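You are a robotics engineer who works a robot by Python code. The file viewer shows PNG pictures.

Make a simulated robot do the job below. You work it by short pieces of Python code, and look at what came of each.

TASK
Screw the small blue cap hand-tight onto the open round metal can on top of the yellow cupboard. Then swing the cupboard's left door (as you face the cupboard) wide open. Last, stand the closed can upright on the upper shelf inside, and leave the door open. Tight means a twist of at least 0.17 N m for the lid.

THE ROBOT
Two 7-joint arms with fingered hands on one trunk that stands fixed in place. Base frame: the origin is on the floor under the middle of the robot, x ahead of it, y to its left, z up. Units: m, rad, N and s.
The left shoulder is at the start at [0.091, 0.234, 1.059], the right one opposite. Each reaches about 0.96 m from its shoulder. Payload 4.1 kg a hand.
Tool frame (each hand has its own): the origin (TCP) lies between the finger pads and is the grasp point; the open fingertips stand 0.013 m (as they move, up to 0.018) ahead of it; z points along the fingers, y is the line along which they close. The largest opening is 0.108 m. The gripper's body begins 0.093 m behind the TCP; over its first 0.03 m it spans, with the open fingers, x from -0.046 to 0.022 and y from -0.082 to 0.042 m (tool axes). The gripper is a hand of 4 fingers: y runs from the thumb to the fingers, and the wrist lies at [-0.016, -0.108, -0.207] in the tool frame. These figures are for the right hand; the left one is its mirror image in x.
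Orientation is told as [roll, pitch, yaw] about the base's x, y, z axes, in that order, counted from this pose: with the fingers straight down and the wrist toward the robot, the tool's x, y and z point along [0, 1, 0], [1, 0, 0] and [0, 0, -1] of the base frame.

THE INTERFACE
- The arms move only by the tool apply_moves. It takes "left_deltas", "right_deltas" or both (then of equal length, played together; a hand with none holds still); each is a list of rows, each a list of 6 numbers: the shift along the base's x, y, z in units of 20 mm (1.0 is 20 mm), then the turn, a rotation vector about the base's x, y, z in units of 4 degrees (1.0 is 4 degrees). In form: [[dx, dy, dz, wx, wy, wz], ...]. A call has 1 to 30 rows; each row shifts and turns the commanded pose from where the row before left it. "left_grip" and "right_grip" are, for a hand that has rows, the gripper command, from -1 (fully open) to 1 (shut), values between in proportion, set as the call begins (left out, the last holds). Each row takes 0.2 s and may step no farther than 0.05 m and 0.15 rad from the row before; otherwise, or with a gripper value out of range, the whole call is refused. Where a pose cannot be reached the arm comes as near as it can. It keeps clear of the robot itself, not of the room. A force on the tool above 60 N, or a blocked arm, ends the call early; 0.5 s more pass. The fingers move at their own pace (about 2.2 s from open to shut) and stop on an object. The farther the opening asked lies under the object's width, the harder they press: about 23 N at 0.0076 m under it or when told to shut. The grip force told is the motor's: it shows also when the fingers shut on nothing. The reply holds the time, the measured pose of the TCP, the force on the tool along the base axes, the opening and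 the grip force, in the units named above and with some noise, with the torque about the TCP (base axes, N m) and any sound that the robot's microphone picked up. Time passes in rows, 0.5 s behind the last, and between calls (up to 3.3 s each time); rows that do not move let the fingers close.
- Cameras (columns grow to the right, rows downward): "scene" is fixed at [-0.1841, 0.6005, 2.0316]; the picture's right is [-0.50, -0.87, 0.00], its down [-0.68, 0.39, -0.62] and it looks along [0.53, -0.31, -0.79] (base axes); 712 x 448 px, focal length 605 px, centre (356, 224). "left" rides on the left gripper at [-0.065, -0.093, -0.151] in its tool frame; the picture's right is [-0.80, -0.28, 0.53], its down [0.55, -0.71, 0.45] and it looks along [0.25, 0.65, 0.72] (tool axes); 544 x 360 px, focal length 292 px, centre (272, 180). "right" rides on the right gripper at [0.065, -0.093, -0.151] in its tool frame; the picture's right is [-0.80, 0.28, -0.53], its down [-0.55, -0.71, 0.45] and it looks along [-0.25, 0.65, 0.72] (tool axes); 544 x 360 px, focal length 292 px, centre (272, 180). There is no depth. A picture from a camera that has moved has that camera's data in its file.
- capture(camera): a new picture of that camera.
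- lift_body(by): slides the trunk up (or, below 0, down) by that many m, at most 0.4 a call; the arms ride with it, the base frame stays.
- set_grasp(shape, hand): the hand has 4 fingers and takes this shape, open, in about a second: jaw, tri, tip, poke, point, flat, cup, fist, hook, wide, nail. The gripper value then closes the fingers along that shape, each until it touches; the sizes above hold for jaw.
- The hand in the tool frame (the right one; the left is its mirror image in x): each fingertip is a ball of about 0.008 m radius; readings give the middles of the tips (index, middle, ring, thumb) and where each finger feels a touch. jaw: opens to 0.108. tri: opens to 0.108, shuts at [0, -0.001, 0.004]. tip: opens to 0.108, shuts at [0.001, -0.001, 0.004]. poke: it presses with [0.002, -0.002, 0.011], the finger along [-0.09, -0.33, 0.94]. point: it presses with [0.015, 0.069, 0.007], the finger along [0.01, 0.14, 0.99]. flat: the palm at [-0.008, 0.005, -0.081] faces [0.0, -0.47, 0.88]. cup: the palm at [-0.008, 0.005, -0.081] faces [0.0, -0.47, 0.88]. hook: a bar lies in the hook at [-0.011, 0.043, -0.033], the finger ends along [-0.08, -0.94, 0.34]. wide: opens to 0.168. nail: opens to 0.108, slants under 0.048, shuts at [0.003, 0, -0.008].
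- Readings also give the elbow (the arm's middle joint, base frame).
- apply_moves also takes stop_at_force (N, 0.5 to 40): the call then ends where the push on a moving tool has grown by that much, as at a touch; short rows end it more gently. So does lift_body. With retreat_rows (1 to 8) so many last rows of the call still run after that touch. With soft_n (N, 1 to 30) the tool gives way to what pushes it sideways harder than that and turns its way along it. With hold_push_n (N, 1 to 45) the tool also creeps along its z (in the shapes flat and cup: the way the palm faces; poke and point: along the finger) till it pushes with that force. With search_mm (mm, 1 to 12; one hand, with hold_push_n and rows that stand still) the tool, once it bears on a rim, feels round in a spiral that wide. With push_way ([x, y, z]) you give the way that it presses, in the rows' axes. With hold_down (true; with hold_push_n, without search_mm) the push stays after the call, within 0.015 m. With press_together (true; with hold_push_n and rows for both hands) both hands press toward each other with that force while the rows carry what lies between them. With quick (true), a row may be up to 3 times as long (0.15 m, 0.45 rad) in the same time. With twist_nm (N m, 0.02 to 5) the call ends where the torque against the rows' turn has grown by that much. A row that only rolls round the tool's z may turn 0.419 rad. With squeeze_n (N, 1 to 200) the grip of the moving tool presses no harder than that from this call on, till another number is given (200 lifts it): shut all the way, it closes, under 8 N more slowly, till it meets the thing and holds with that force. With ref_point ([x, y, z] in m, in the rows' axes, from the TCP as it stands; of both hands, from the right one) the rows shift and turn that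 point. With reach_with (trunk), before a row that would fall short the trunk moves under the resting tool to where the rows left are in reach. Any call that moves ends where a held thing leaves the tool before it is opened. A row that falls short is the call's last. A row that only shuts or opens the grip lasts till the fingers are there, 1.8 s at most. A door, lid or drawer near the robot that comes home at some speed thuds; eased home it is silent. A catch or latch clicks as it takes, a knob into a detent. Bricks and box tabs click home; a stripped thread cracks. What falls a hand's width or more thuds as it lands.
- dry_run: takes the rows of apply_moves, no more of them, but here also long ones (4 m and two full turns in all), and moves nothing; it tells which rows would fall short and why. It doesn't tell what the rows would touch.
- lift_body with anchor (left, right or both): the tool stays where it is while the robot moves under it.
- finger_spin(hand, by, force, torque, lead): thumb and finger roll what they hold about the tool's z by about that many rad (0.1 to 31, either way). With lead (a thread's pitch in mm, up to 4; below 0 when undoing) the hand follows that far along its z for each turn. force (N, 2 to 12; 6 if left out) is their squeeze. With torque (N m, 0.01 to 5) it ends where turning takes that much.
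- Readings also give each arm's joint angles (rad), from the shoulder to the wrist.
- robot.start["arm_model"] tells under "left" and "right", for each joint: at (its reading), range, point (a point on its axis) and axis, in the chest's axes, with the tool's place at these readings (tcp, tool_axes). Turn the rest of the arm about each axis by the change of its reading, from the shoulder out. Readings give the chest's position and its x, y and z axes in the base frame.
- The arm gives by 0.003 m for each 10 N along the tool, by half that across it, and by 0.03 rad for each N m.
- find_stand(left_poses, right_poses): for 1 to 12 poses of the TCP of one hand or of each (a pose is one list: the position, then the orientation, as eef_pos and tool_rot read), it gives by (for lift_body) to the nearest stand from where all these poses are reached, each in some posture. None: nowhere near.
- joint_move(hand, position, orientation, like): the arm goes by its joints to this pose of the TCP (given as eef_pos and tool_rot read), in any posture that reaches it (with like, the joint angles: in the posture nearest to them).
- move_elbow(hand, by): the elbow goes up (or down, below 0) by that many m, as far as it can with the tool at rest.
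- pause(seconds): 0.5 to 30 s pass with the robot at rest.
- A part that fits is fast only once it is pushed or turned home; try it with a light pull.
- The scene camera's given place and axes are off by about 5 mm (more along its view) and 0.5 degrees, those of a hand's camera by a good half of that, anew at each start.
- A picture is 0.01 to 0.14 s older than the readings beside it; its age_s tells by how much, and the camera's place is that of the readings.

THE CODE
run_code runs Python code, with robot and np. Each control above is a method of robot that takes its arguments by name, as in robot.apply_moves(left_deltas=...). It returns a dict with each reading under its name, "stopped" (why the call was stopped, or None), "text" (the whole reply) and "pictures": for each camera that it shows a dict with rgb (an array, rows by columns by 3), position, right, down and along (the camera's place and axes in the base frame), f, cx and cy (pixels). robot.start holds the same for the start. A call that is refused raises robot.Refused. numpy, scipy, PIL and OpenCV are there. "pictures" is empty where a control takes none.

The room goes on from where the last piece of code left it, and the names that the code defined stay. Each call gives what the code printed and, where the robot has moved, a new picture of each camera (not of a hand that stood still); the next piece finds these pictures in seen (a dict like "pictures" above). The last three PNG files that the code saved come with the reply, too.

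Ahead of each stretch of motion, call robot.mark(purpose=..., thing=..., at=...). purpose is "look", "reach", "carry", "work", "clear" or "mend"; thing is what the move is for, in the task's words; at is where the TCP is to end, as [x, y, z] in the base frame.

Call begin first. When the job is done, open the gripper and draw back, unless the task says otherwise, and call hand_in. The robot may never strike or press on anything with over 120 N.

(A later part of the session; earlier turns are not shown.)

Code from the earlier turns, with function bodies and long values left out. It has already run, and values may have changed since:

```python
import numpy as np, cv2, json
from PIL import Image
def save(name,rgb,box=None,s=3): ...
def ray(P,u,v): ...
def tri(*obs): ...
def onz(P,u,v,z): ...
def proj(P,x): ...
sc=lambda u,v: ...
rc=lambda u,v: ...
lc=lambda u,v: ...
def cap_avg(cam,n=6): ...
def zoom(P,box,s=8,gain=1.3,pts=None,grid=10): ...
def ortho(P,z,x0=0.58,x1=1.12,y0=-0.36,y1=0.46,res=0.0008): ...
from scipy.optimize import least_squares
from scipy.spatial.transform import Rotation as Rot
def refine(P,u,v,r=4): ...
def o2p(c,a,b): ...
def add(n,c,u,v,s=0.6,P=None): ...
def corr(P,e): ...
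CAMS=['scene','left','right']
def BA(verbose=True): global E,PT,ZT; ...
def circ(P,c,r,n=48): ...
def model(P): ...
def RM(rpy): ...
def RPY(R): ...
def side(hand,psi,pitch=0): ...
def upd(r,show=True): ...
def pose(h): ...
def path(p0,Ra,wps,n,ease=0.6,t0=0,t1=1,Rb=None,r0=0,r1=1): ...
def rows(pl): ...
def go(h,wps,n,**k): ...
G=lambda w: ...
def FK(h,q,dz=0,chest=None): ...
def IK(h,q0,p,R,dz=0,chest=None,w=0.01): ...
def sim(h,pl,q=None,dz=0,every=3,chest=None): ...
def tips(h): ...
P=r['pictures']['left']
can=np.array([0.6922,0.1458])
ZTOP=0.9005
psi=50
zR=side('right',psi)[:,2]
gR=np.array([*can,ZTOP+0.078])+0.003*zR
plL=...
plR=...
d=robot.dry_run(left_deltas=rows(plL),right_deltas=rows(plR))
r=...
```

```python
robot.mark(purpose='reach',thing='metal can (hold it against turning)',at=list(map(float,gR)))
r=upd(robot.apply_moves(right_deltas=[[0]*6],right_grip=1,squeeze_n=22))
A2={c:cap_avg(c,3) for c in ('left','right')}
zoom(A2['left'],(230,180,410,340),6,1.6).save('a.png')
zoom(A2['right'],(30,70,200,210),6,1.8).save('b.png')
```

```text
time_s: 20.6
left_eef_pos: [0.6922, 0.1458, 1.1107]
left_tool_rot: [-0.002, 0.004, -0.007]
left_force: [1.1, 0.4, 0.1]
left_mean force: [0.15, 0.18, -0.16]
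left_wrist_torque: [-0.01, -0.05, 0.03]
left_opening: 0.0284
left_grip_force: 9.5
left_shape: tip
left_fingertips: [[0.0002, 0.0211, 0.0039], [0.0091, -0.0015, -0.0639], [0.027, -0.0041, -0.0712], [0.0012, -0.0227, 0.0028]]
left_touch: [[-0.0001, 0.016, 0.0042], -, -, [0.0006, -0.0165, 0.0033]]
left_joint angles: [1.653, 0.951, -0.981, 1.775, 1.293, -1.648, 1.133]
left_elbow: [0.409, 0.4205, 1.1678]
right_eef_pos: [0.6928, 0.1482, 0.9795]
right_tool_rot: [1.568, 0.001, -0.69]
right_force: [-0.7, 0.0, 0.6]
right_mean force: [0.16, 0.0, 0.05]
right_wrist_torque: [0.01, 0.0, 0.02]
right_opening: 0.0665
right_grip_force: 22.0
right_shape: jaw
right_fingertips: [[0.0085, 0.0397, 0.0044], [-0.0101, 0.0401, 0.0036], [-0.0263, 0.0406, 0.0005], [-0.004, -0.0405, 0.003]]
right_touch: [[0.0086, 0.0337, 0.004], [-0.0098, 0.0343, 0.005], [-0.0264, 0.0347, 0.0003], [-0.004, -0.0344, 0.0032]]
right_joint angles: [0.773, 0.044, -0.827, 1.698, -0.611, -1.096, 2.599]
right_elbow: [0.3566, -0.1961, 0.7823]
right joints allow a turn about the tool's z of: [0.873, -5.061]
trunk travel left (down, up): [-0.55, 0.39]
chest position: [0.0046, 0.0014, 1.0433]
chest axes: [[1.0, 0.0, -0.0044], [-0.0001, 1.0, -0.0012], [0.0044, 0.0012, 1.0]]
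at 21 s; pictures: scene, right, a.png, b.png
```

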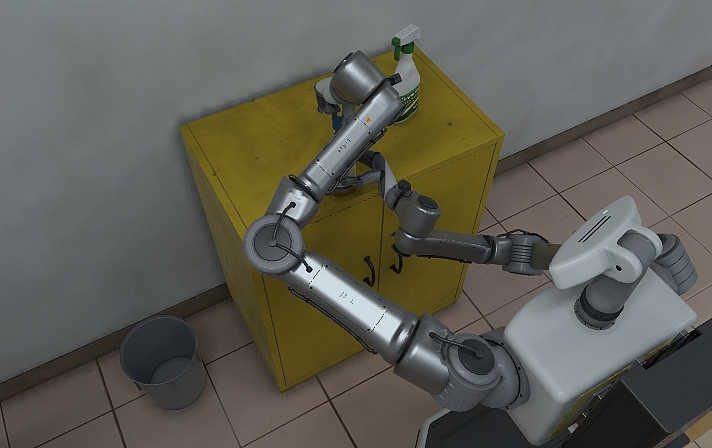

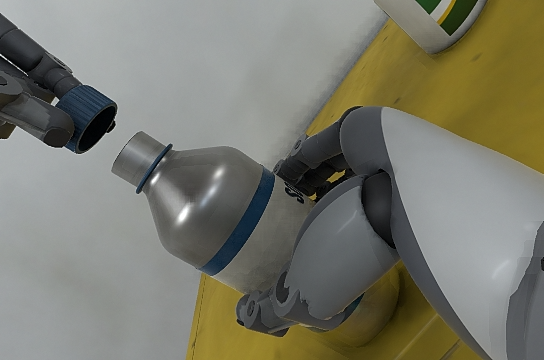

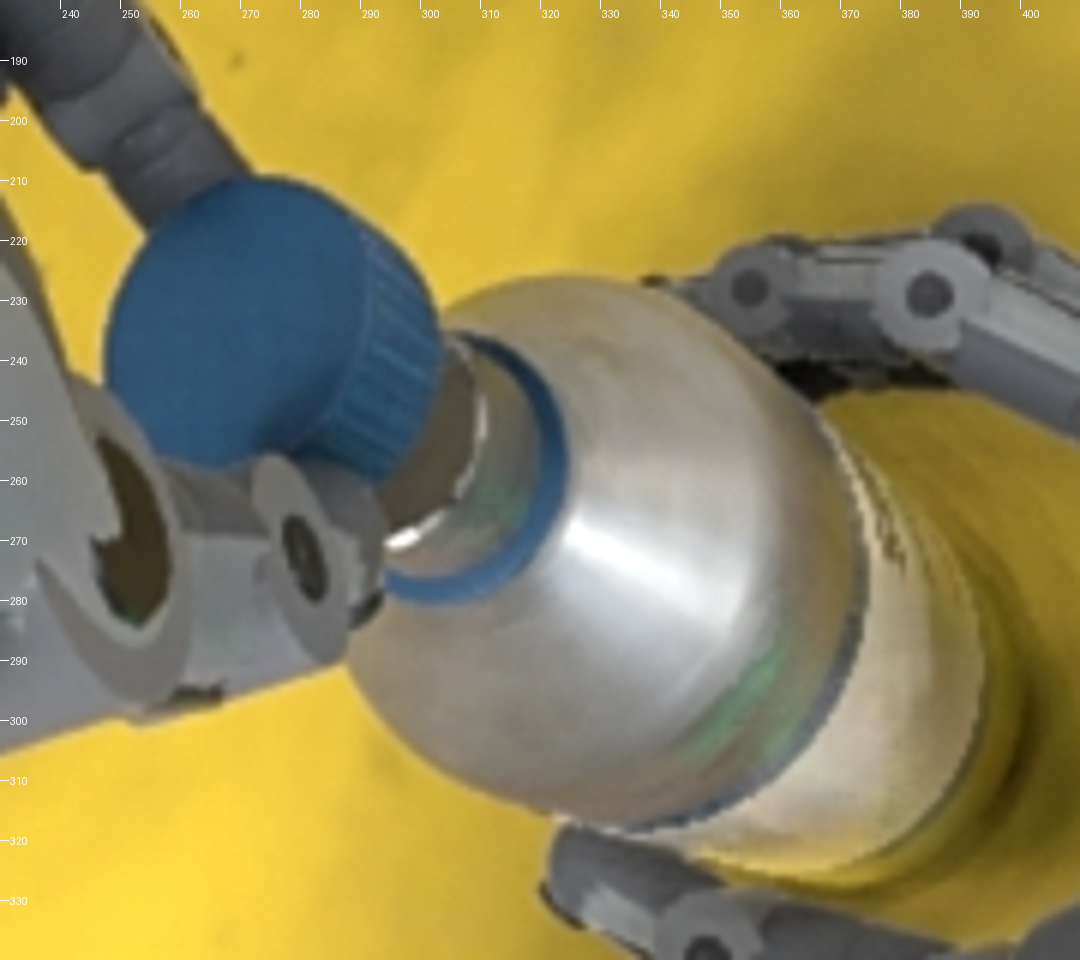

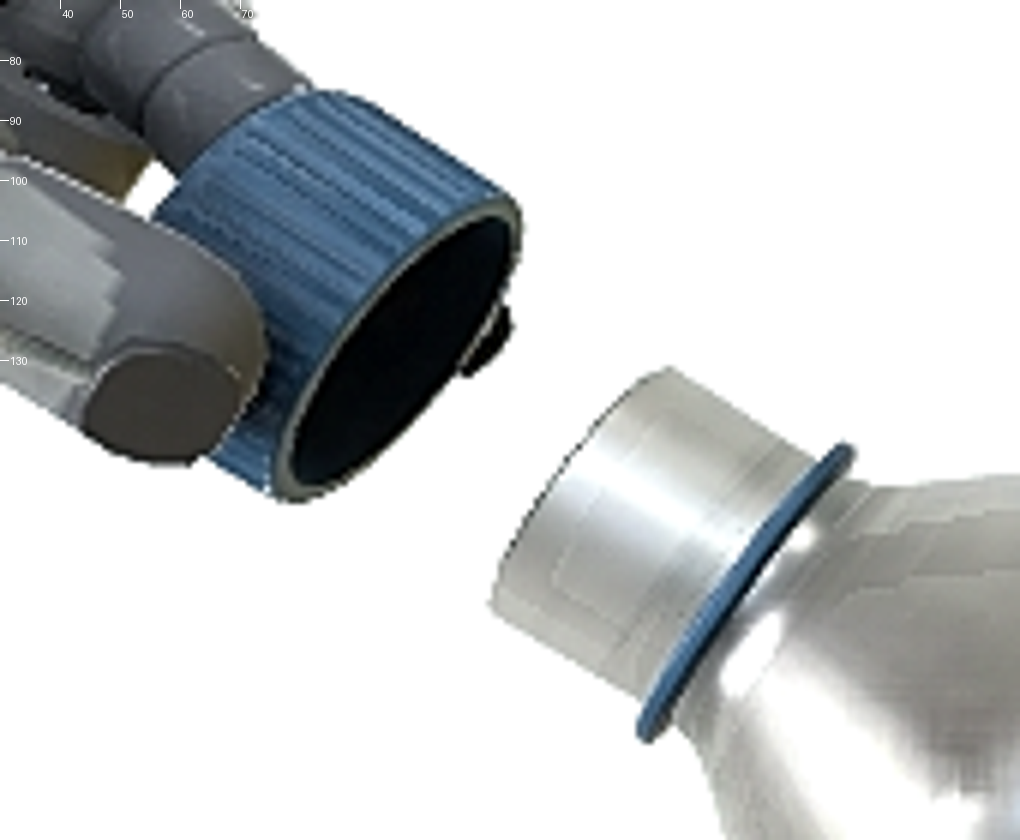

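```python
def cdist(P,c,ax,r,pts):
    ax=ax/np.linalg.norm(ax);e1=np.cross(ax,[0,1,0]);e1/=np.linalg.norm(e1);e2=np.cross(ax,e1)
    a=np.linspace(0,2*np.pi,721);X=c+r*(np.cos(a)[:,None]*e1+np.sin(a)[:,None]*e2)-P['position']
    z=X@P['along'];uv=np.stack([P['cx']+P['f']*(X@P['right'])/z,P['cy']+P['f']*(X@P['down'])/z],1)
    out=[]
    for p in pts:
        i=np.argmin(((uv[:-1]-p)**2).sum(1));t=uv[i+1]-uv[i];t/=np.linalg.norm(t);out.append((p-uv[i])@[t[1],-t[0]])
    return np.array(out),uv[::15]
C2={c:corr(A2[c],E[c]) for c in A2}
zr=lambda L:np.array(L)/6+[30,70];zl=lambda L:np.array(L)/6+[230,180]
Rb_=zr([(272,478),(278,445),(300,400),(335,342),(380,283),(430,232),(470,205),(500,196),(518,208),(522,240),(512,280),(420,418),(370,467),(330,495),(295,503),(278,495)])
Rt_=zr([(155,212),(200,158),(250,118),(300,95),(330,90)])
Rn_=zr([(490,603),(500,565),(530,515),(570,462),(610,412),(645,378),(668,367)])
Lt_=zl([(106,350),(115,290),(145,235),(200,192),(260,176),(310,188),(350,220),(368,280),(362,340),(335,405),(280,450),(215,468)])
Lb_=zl([(400,245),(430,295),(442,350),(435,400),(412,450),(385,482)])
Ln_=zl([(455,335),(478,370),(487,415),(480,465),(450,510),(415,540),(392,551)])
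def f(x,vis=False):
    cb=x[:3];ax=np.array([x[3],x[4],1]);ct=cb+ax*x[5];n=x[7:10];up=np.array([0,0,1.])
    CL=corr(C2['left'],np.r_[x[11:14],0,0,0])
    L=[cdist(C2['right'],cb,ax,x[6],Rb_),cdist(C2['right'],ct,ax,x[6],Rt_),cdist(C2['right'],n,up,x[10],Rn_),cdist(CL,ct,ax,x[6],Lt_),cdist(CL,cb,ax,x[6],Lb_),cdist(CL,n,up,x[10],Ln_)]
    if vis:return L
    return np.r_[np.concatenate([l[0] for l in L]),x[11:14]/0.003]
s=least_squares(f,[0.692,0.146,1.098,0,0,0.016,0.0163,0.692,0.146,1.078,0.0143,0,0,0],x_scale=0.001,diff_step=None)
x=s.x;print('cap bottom',x[:3].round(4),'tilt',x[3:5].round(3),'h',x[5].round(4),'r',x[6].round(4),'neck',x[7:10].round(4),x[10].round(4),x[11:].round(4),'rms',np.sqrt(np.mean(s.fun**2)))
L=f(x,True)
zoom(A2['right'],(30,70,200,210),6,1.2,pts=np.vstack([l[1] for l in L[:3]])).save('b.png')
zoom(A2['left'],(230,180,410,340),6,1.6,pts=np.vstack([l[1] for l in L[3:]])).save('a.png')
```

```text
cap bottom [0.694  0.146  1.0951] tilt [0.009 0.001] h 0.0157 r 0.0165 neck [0.6927 0.1481 1.076 ] 0.0142 [ 0.001  -0.0014  0.0007] rms 0.42664117322791784
at 21 s; pictures: b.png, a.png
```

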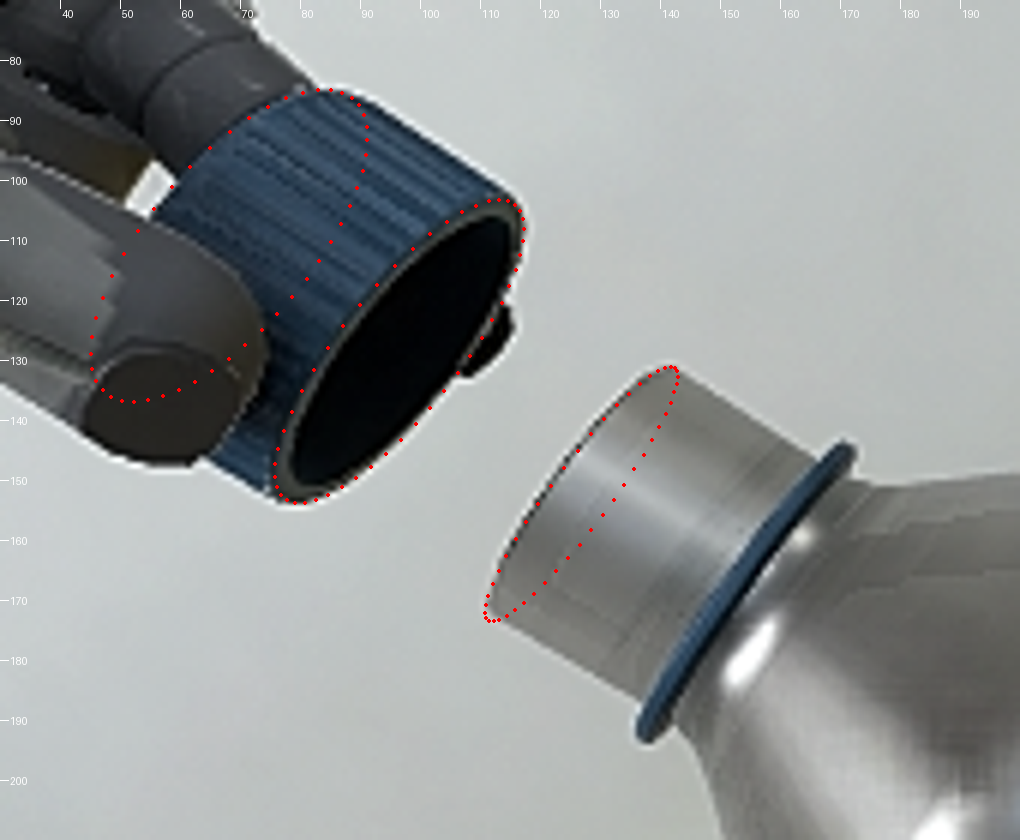

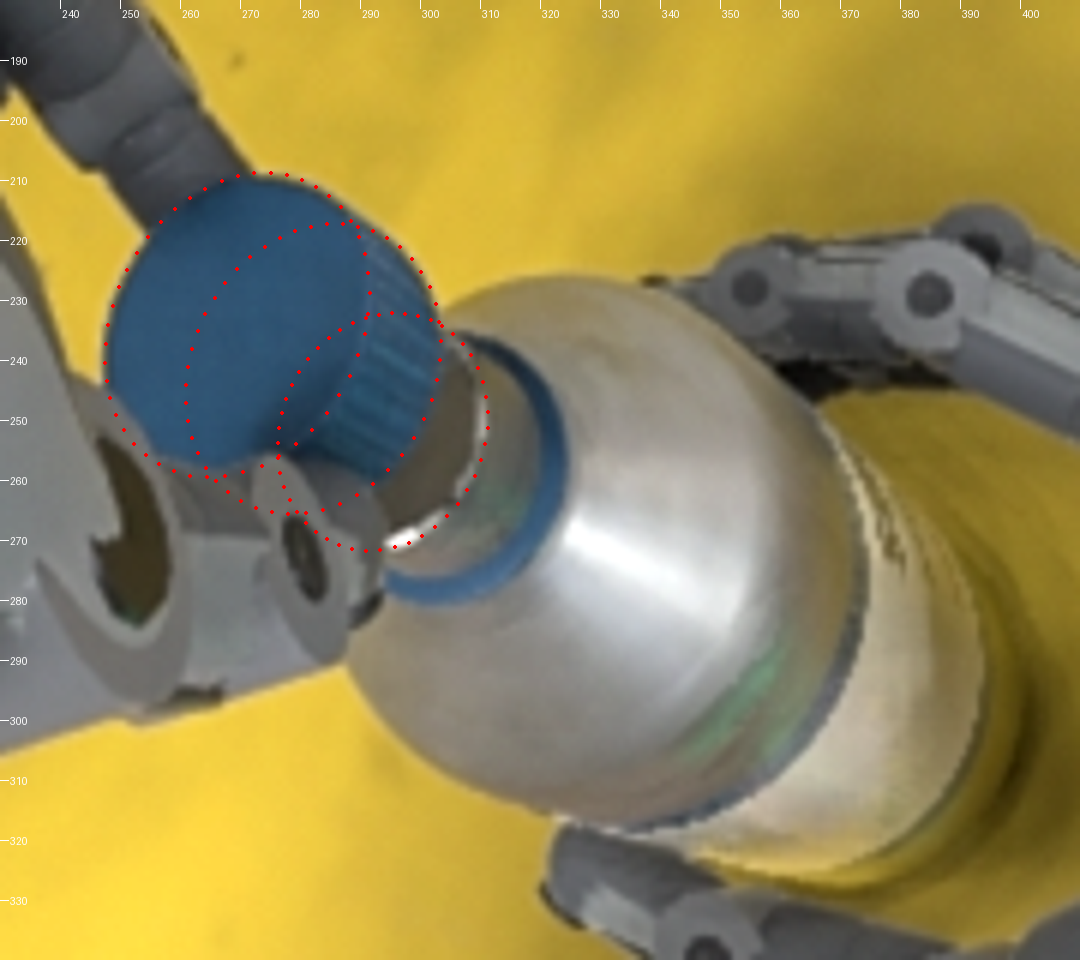

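```python
robot.mark(purpose='carry',thing='small blue cap onto the can',at=[0.691,0.148,1.082])
rw=[[-0.0007/.02,0.0011/.02,-0.003/.02,0,0,0],[-0.0006/.02,0.001/.02,-0.005/.02,0,0,0],[0,0,-0.005/.02,0,0,0],[0,0,-0.004/.02,0,0,0]]+[[0,0,-0.002/.02,0,0,0]]*9
r=upd(robot.apply_moves(left_deltas=rw,stop_at_force=3))
zoom(cap_avg('right',2),(50,80,220,220),6,1.2).save('b.png')
```

```text
time_s: 23.6
left_eef_pos: [0.689, 0.1488, 1.0818]
left_tool_rot: [-0.002, 0.002, -0.007]
left_force: [1.1, -1.9, 0.7]
left_wrist_torque: [0.0, -0.02, -0.02]
left_opening: 0.0291
left_grip_force: 10.1
left_shape: tip
left_fingertips: [[0.0002, 0.0211, 0.0039], [0.0091, -0.0015, -0.0639], [0.027, -0.0041, -0.0712], [0.0012, -0.0227, 0.0028]]
left_touch: [[0.0006, 0.0162, 0.0041], -, -, [0.0009, -0.0168, 0.002]]
left_joint angles: [1.599, 0.963, -0.988, 1.833, 1.258, -1.623, 1.162]
left_elbow: [0.4096, 0.4326, 1.1518]
right_eef_pos: [0.693, 0.1481, 0.9795]
right_tool_rot: [1.568, 0.001, -0.69]
right_force: [-0.2, 2.0, -0.6]
right_wrist_torque: [-0.01, 0.0, 0.0]
right_opening: 0.0609
right_grip_force: 22.0
right_shape: jaw
right_fingertips: [[0.0086, 0.038, 0.0038], [-0.0101, 0.0392, 0.0049], [-0.0269, 0.0399, 0.0], [-0.004, -0.0405, 0.003]]
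right_touch: [[0.0098, 0.0346, 0.0042], [-0.0106, 0.0341, 0.0043], [-0.0264, 0.0345, -0.0004], [-0.0038, -0.037, 0.0028]]
right_joint angles: [0.773, 0.044, -0.827, 1.698, -0.613, -1.096, 2.599]
right_elbow: [0.3566, -0.1961, 0.7823]
left joints allow a turn about the tool's z of: [2.094, -2.094]
trunk travel left (down, up): [-0.55, 0.39]
chest position: [0.0046, 0.0013, 1.0434]
chest axes: [[1.0, 0.0, -0.0044], [0.0, 1.0, -0.0011], [0.0044, 0.0011, 1.0]]
stopped in row 12 (left hand): the force on the tool changed by as much as was asked; the commanded pose now lies on the row's line, as far along as the tool got
at 24 s; pictures: scene, right, left, b.png
```

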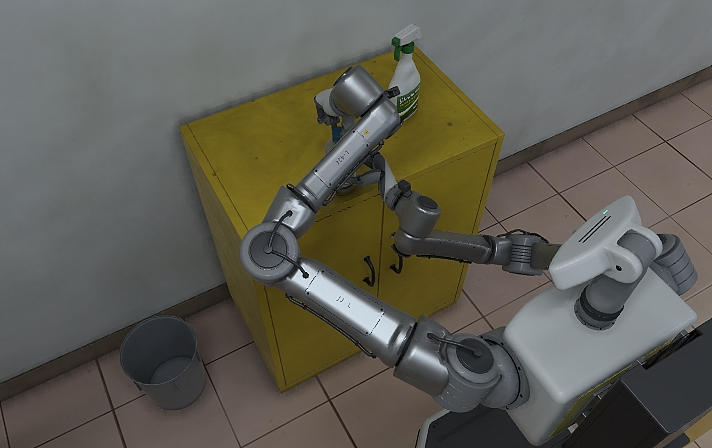

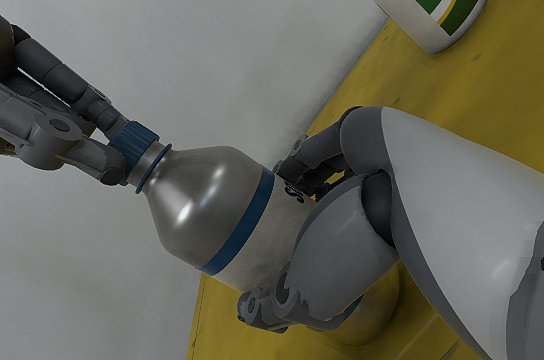

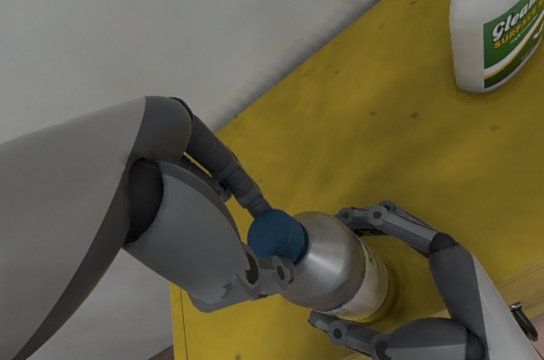

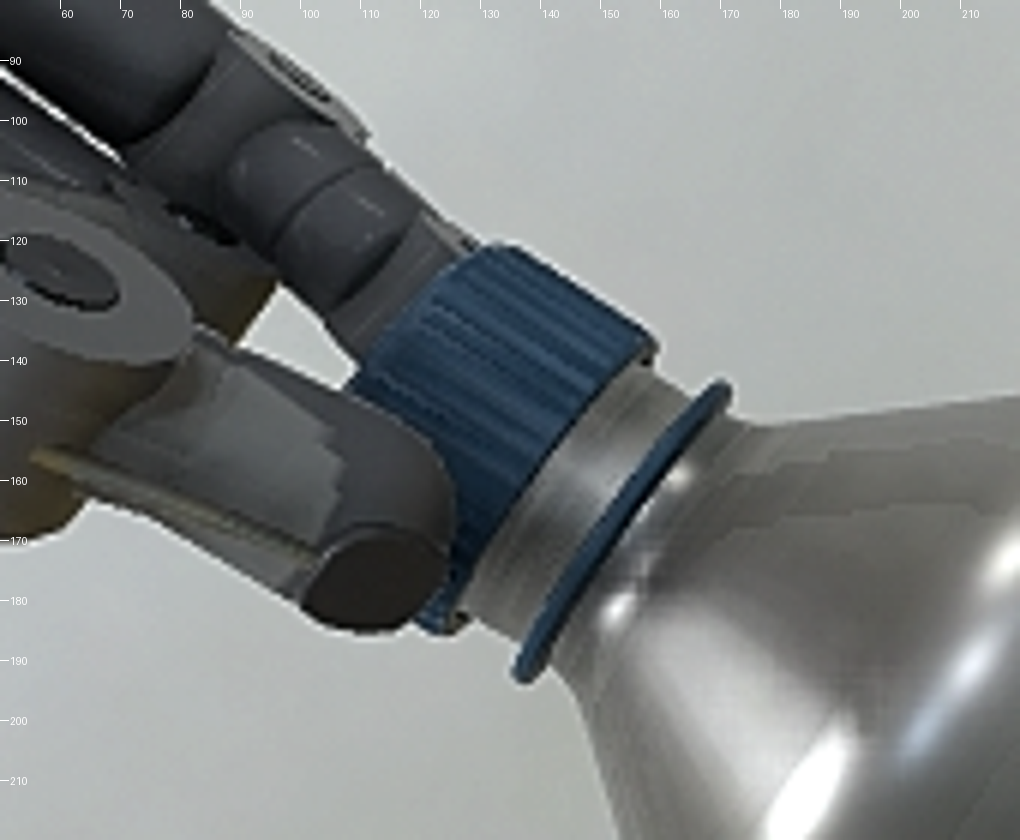

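```python
robot.mark(purpose='work',thing='screw the small blue cap tight onto the can',at=[0.690,0.148,1.078])
B4=cap_avg('right',2)
r=upd(robot.finger_spin(hand='left',by=14,force=9,torque=0.27,lead=2.7))
zoom(cap_avg('right',2),(50,80,220,220),6,1.2).save('b.png')
```

```text
time_s: 94.4
left_eef_pos: [0.7054, 0.1405, 1.0836]
left_tool_rot: [0.004, -0.009, -0.817]
left_force: [-0.6, 1.3, 0.5]
left_mean force: [2.87, 1.97, 0.62]
left_wrist_torque: [0.03, -0.01, -0.02]
left_opening: 0.0
left_grip_force: 23.4
left_shape: tip
left_fingertips: [[-0.0031, 0.0035, 0.0045], [0.0095, -0.0044, -0.0521], [0.027, -0.0085, -0.0606], [-0.0011, -0.0082, 0.0027]]
left_joint angles: [1.606, 1.005, -0.976, 1.62, 1.684, -1.292, 0.204]
left_elbow: [0.4009, 0.4434, 1.1603]
right_eef_pos: [0.6905, 0.1465, 0.9797]
right_tool_rot: [1.575, 0.003, -0.691]
right_force: [-1.3, -1.9, 2.7]
right_mean force: [-3.83, -2.95, 5.09]
right_wrist_torque: [0.11, 0.03, 0.0]
right_opening: 0.0603
right_grip_force: 21.6
right_shape: jaw
right_fingertips: [[0.0086, 0.038, 0.0038], [-0.0086, 0.0382, 0.0044], [-0.0269, 0.0399, 0.0], [-0.004, -0.0405, 0.003]]
right_touch: [[0.0092, 0.0338, 0.0035], [-0.0098, 0.0342, 0.0041], [-0.0258, 0.0343, -0.0002], [-0.0047, -0.0363, 0.0034]]
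right_joint angles: [0.77, 0.042, -0.822, 1.707, -0.613, -1.098, 2.594]
right_elbow: [0.3548, -0.1969, 0.7787]
trunk travel left (down, up): [-0.55, 0.39]
chest position: [0.0044, 0.0014, 1.0433]
chest axes: [[1.0, 0.0001, -0.0042], [-0.0001, 1.0, -0.0012], [0.0042, 0.0012, 1.0]]
fingers rolled: 9.076
strokes: 8
stopped: the grip shut on nothing
at 94 s; pictures: scene, left, b.png
```

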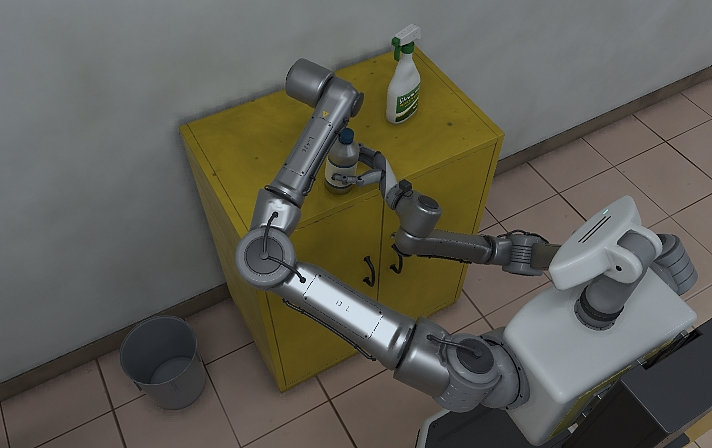

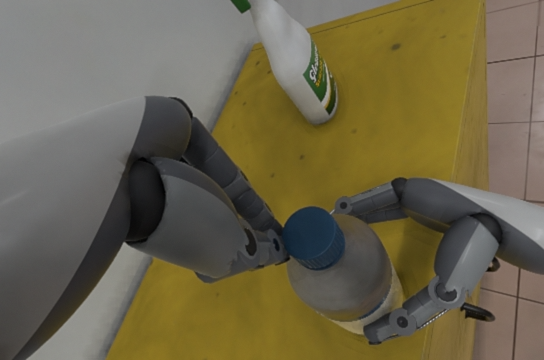

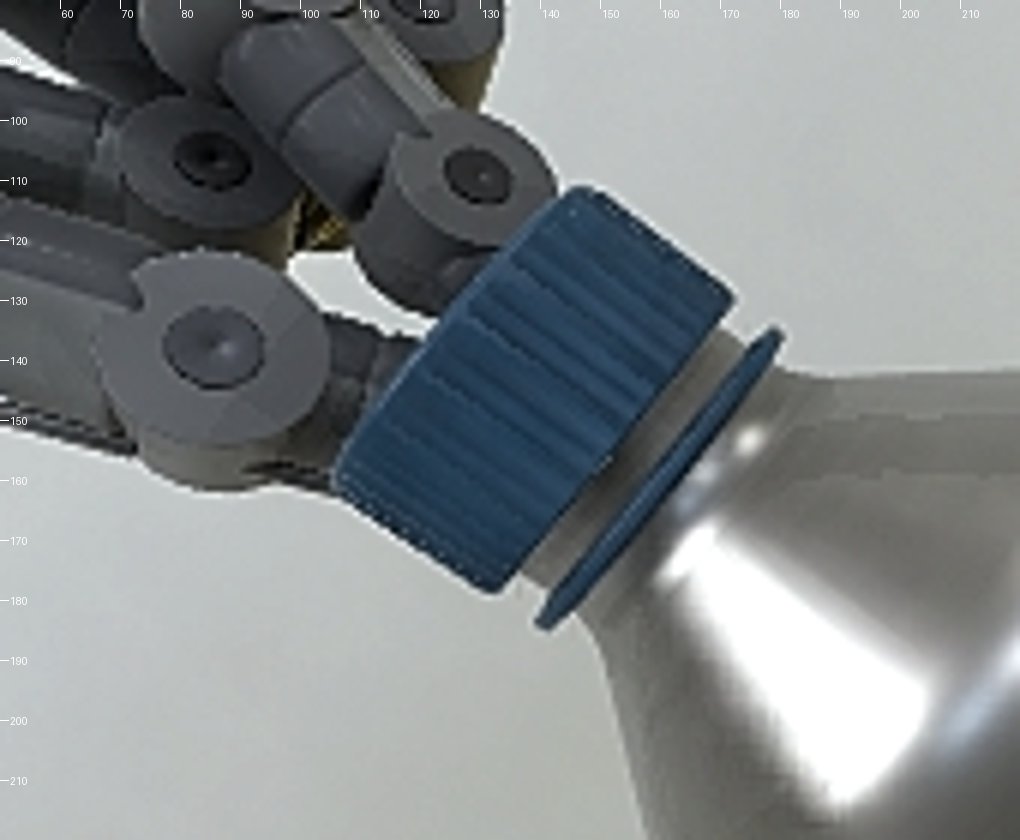

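```python
A3={c:cap_avg(c,3) for c in CAMS}
Image.fromarray(np.hstack([B4['rgb'],A3['right']['rgb']])).resize((1632,540),Image.BICUBIC).save('a.png')
zoom(A3['left'],(240,180,420,350),6,1.9).save('b.png')
zoom(A3['scene'],(300,100,410,210),9,1.5).save('c.png')
```

```text
at 94 s; pictures: a.png, b.png, c.png
```

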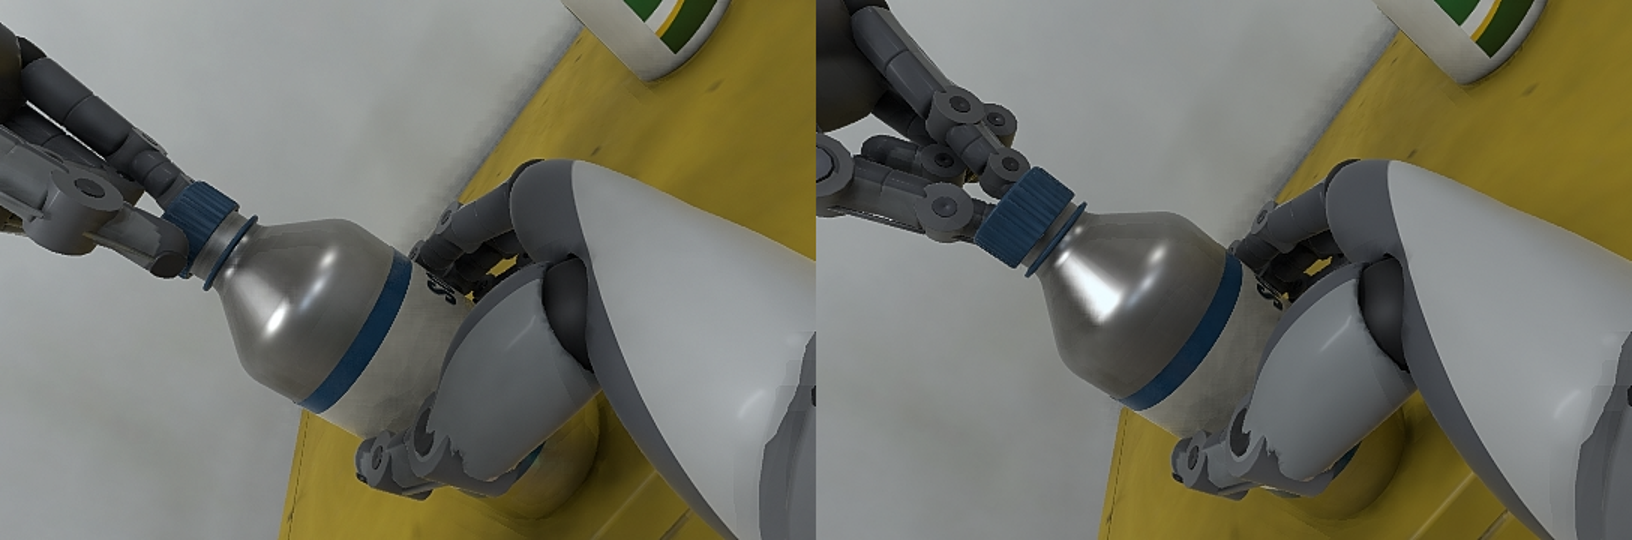

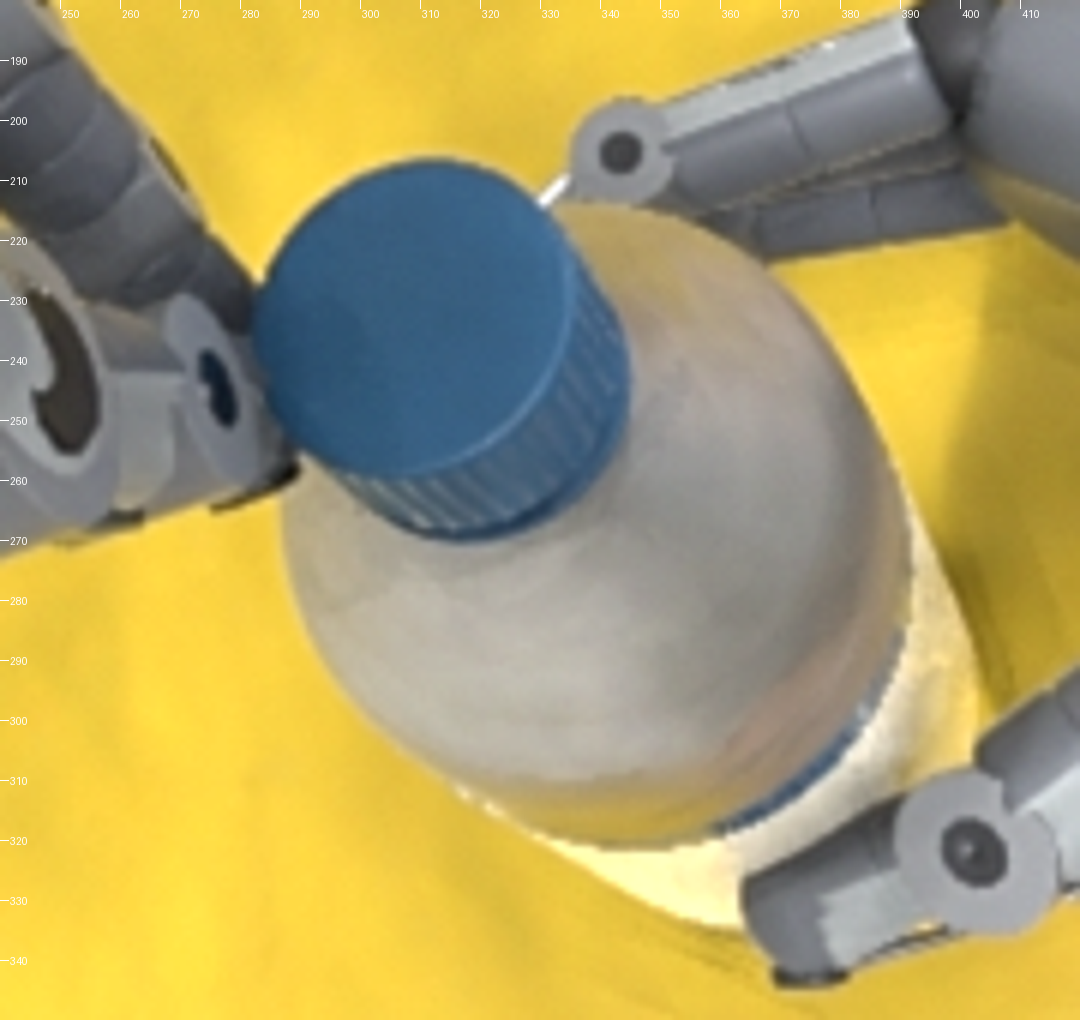

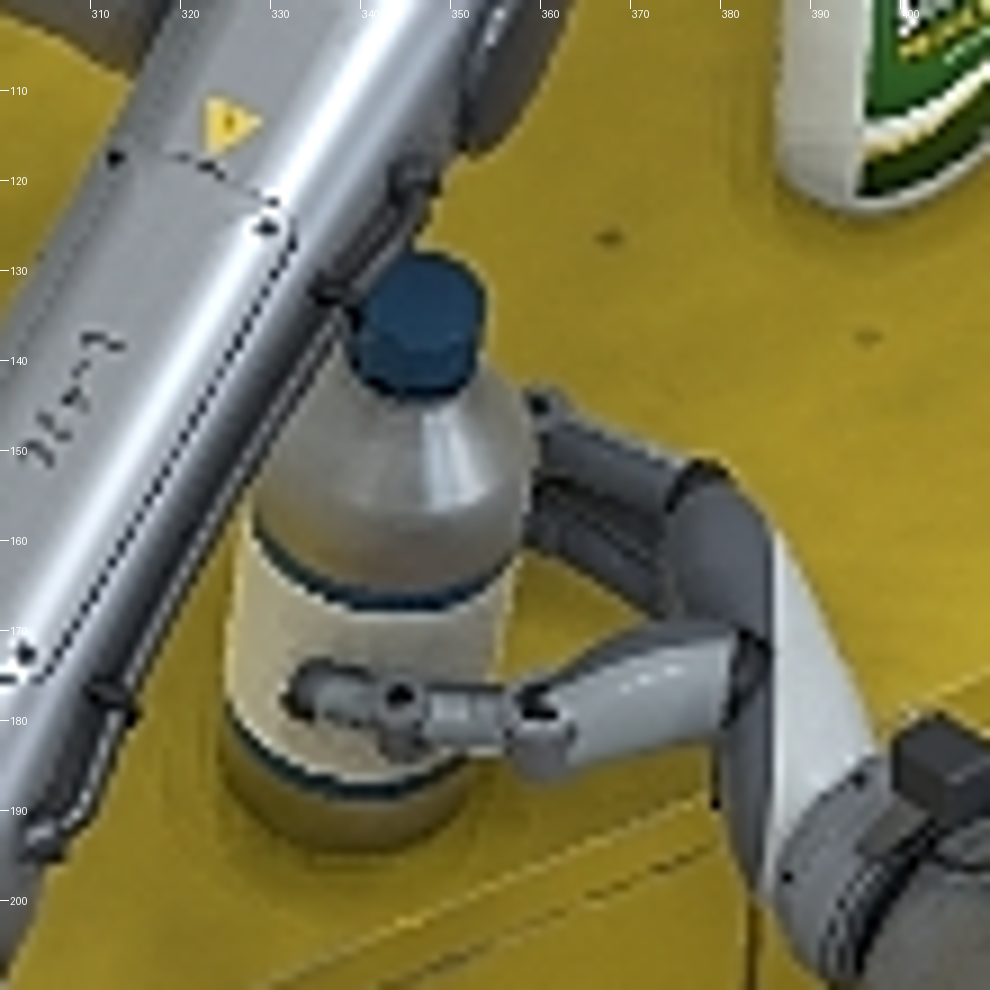

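```python
C3={c:corr(A3[c],E[c]) for c in A3}
zr=lambda L:np.array(L)/6+[50,80];zl=lambda L:np.array(L)/6+[240,180]
Rt_=zr([(333,478),(350,440),(400,372),(450,305),(500,245),(545,200),(575,186)])
Rb_=zr([(497,594),(530,553),(580,490),(640,415),(700,342),(735,298)])
Rr_=zr([(541,626),(575,580),(640,495),(710,410),(777,331)])
Lt_=zl([(252,330),(270,258),(320,195),(380,164),(440,157),(500,175),(545,210),(572,270),(566,340),(530,412),(470,462),(400,479),(330,468),(275,415)])
Lb_=zl([(612,305),(631,365),(622,420),(590,470),(540,512),(470,532)])
def f(x,vis=False):
    cb=x[:3];ax=np.array([x[3],x[4],1]);ax/=np.linalg.norm(ax);ct=cb+ax*0.0157
    CL=corr(C3['left'],np.r_[x[5:8],0,0,0])
    L=[cdist(C3['right'],cb,ax,.0165,Rb_),cdist(C3['right'],ct,ax,.0165,Rt_),cdist(CL,ct,ax,.0165,Lt_),cdist(CL,cb,ax,.0165,Lb_)]
    if vis:return L
    return np.r_[np.concatenate([l[0] for l in L]),(x[5:8]-[0.001,-0.0014,0.0007])/0.002]
s=least_squares(f,[0.68,0.132,1.065,-0.07,-0.08,0,0,0],x_scale=0.001);x=s.x
print(x.round(4),np.sqrt(np.mean(s.fun**2)))
cb=x[:3];ax=np.array([x[3],x[4],1]);ax/=np.linalg.norm(ax)
L=f(x,True)
zoom(A3['right'],(50,80,220,220),6,1.2,pts=np.vstack([l[1] for l in L[:2]])).save('a.png')
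zoom(A3['left'],(240,180,420,350),6,1.9,pts=np.vstack([l[1] for l in L[2:]])).save('b.png')
pR,RR=pose('right');pL,RL=pose('left')
print('cap in left tool',RL.T@(cb+ax*0.008-pL),'cap in right tool',RR.T@(cb-pR),'axis in right tool',RR.T@ax)
a2=(cb-(pR+0.003*0*RR[:,2]));print('axis from grip point',a2/np.linalg.norm(a2))
base=cb-ax*0.1635;print(base)
zoom(A3['scene'],(300,100,410,210),9,1.5,pts=np.vstack([cdist(C3['scene'],base,ax,0.036,[])[1],cdist(C3['scene'],cb+ax*.0157,ax,0.0165,[])[1]])).save('c.png')
```

```text
[ 0.6808  0.1363  1.0651 -0.0632 -0.0845  0.0026  0.0028  0.0027] 0.6625126658498536
cap in left tool [-0.02167936 -0.01378862  0.01034231] cap in right tool [ 0.08544626 -0.00129601 -0.01367582] axis in right tool [ 0.99492463  0.00213743 -0.10060021]
axis from grip point [-0.11261229 -0.11731341  0.98668943]
[0.69102717 0.15008281 0.90249371]
at 94 s; pictures: a.png, b.png, c.png
```

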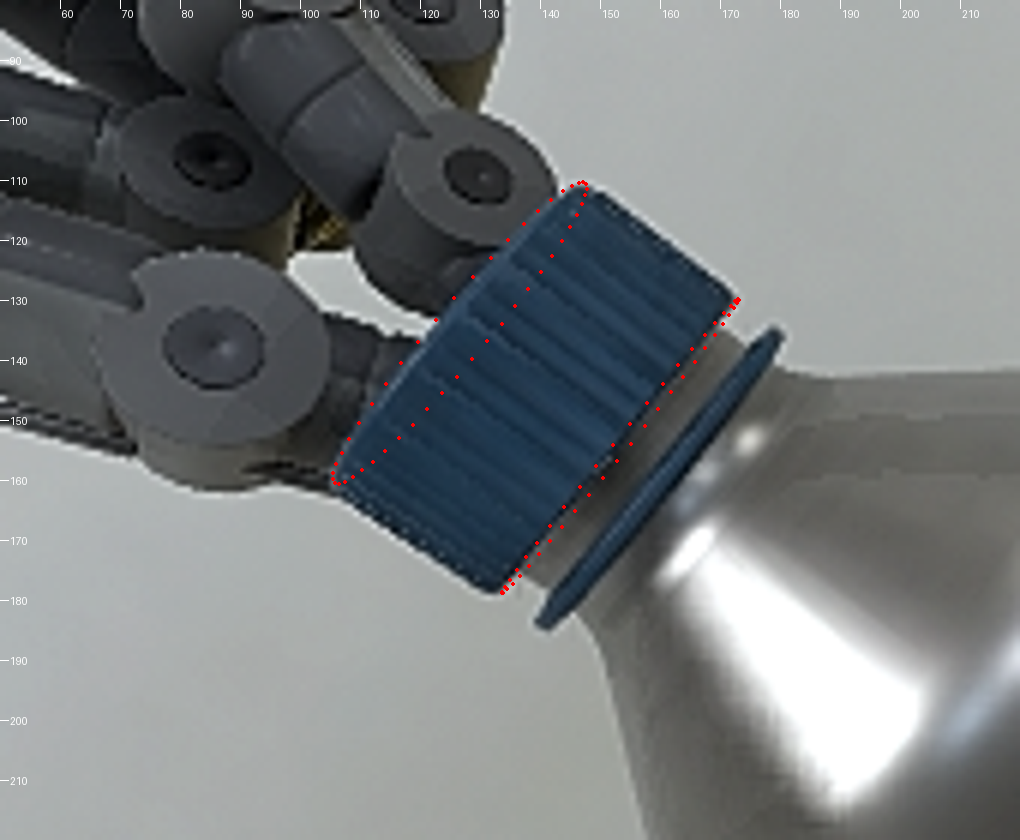

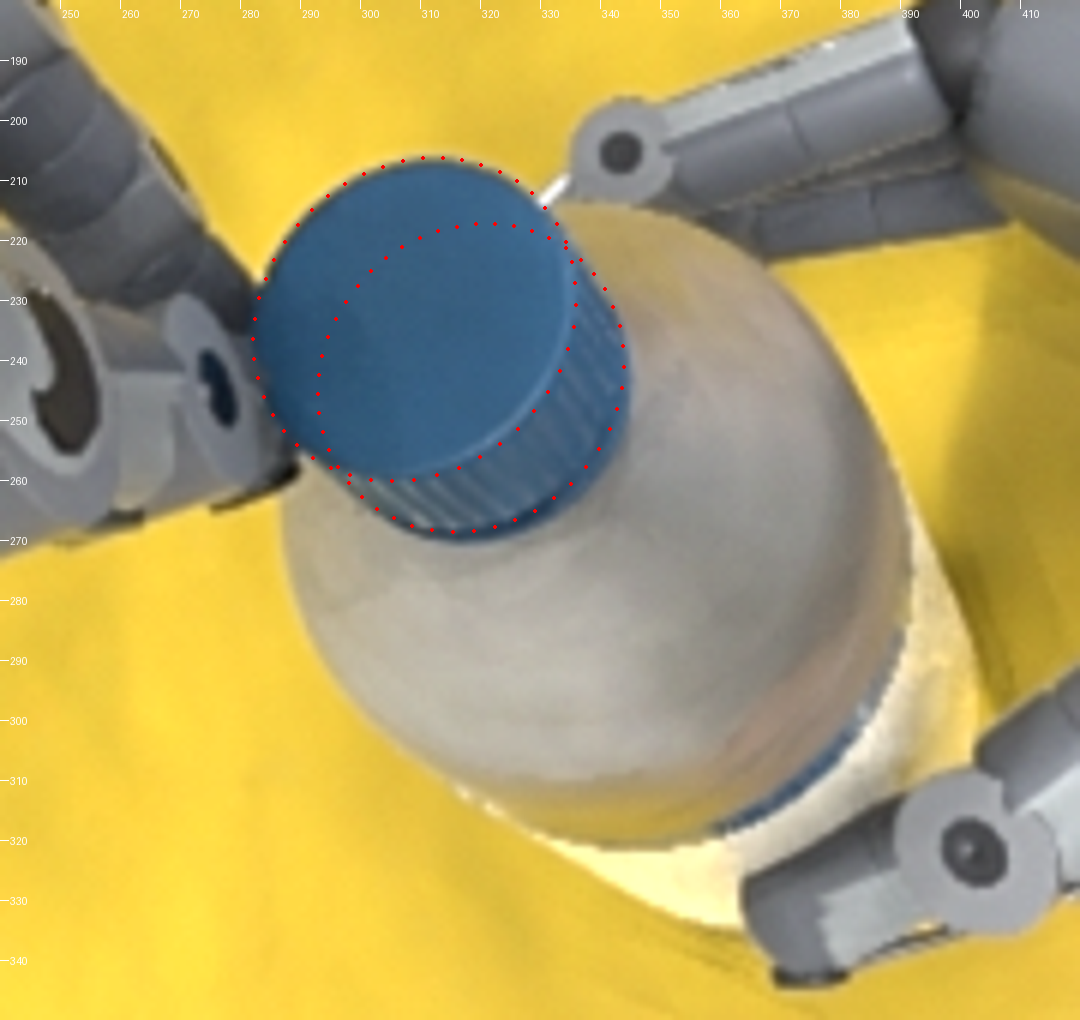

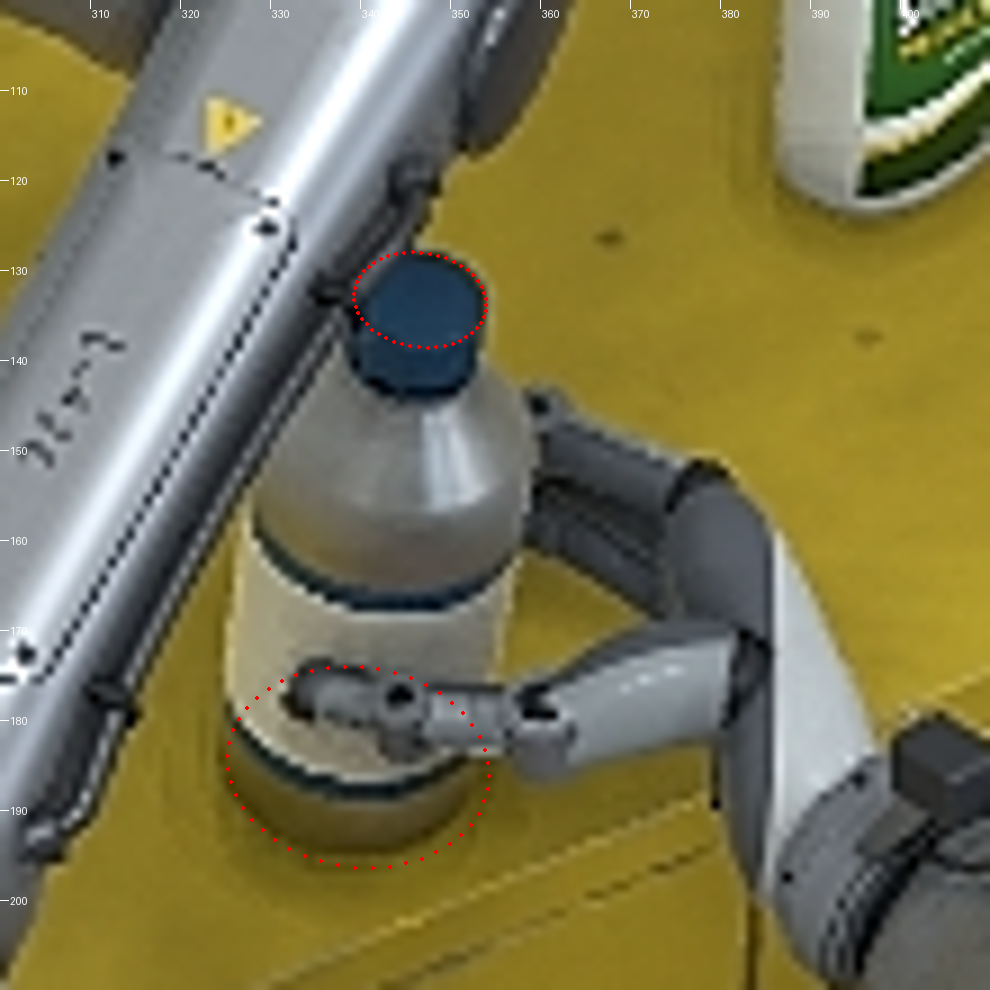

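```python
robot.mark(purpose='mend',thing='stand the can upright again and regrip the small blue cap',at=[0.6924,0.1515,1.105])
n=10
piv=np.array([0.671,0.123,0.9005]);k=np.cross([-0.6,-0.8,0],[0,0,1.]);ang=np.radians(6.8)
pR,RR=pose('right');sR=np.clip((np.linspace(0,1,n+1)-0.3)/0.7,0,1);sR=3*sR**2-2*sR**3
plR=[]
for a in sR:
    Q=Rot.from_rotvec(k*ang*a).as_matrix();plR.append((piv+Q@(pR-piv),Q@RR))
print(plR[-1][0],Rot.from_rotvec(k*ang).apply(ax))
plL=path(*pose('left'),[(0.7055,0.142,1.101),(0.6924,0.1515,1.108)],n,Rb=RM([0,0,0]),r0=0.15,ease=0.3)
r=upd(robot.apply_moves(left_deltas=rows(plL),right_deltas=rows(plR)),False);print(r['stopped'])
r=upd(robot.set_grasp(shape='tri',hand='left'))
A4={c:cap_avg(c,3) for c in CAMS}
zoom(A4['right'],(50,80,220,220),6,1.2).save('a.png')
zoom(A4['left'],(230,180,410,350),6,1.9).save('b.png')
```

```text
[0.69599783 0.15383043 0.97553155] [0.00826117 0.01078159 0.99990775]
None
time_s: 98.2
left_eef_pos: [0.6917, 0.1528, 1.1064]
left_tool_rot: [-0.005, 0.001, -0.002]
left_force: [-1.0, -0.3, -0.3]
left_wrist_torque: [0.0, 0.02, 0.0]
left_opening: 0.1013
left_grip_force: 0.0
left_shape: tri
left_fingertips: [[-0.0069, 0.054, 0.0063], [0.01, 0.0541, 0.0042], [0.0273, -0.0072, -0.0605], [0.007, -0.0586, 0.0027]]
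left_joint angles: [1.747, 1.019, -1.145, 1.792, 1.365, -1.527, 1.159]
left_elbow: [0.3913, 0.4373, 1.1988]
right_eef_pos: [0.6968, 0.1539, 0.9772]
right_tool_rot: [1.459, -0.005, -0.691]
right_force: [-1.4, -1.1, 3.6]
right_wrist_torque: [0.08, 0.07, 0.02]
right_opening: 0.0599
right_grip_force: 21.7
right_shape: jaw
right_fingertips: [[0.0086, 0.038, 0.0038], [-0.01, 0.0391, 0.0045], [-0.0269, 0.0399, 0.0], [-0.004, -0.0405, 0.003]]
right_touch: [[0.009, 0.0338, 0.0039], [-0.0106, 0.0347, 0.0042], [-0.0263, 0.0347, -0.0008], [-0.0043, -0.036, 0.0025]]
right_joint angles: [0.822, 0.033, -0.817, 1.709, -0.499, -1.189, 2.475]
right_elbow: [0.3671, -0.1862, 0.7939]
trunk travel left (down, up): [-0.55, 0.39]
chest position: [0.0041, 0.0019, 1.0425]
chest axes: [[1.0, 0.0, -0.0038], [0.0, 1.0, -0.0009], [0.0038, 0.0009, 1.0]]
at 98 s; pictures: scene, right, left, a.png, b.png
```

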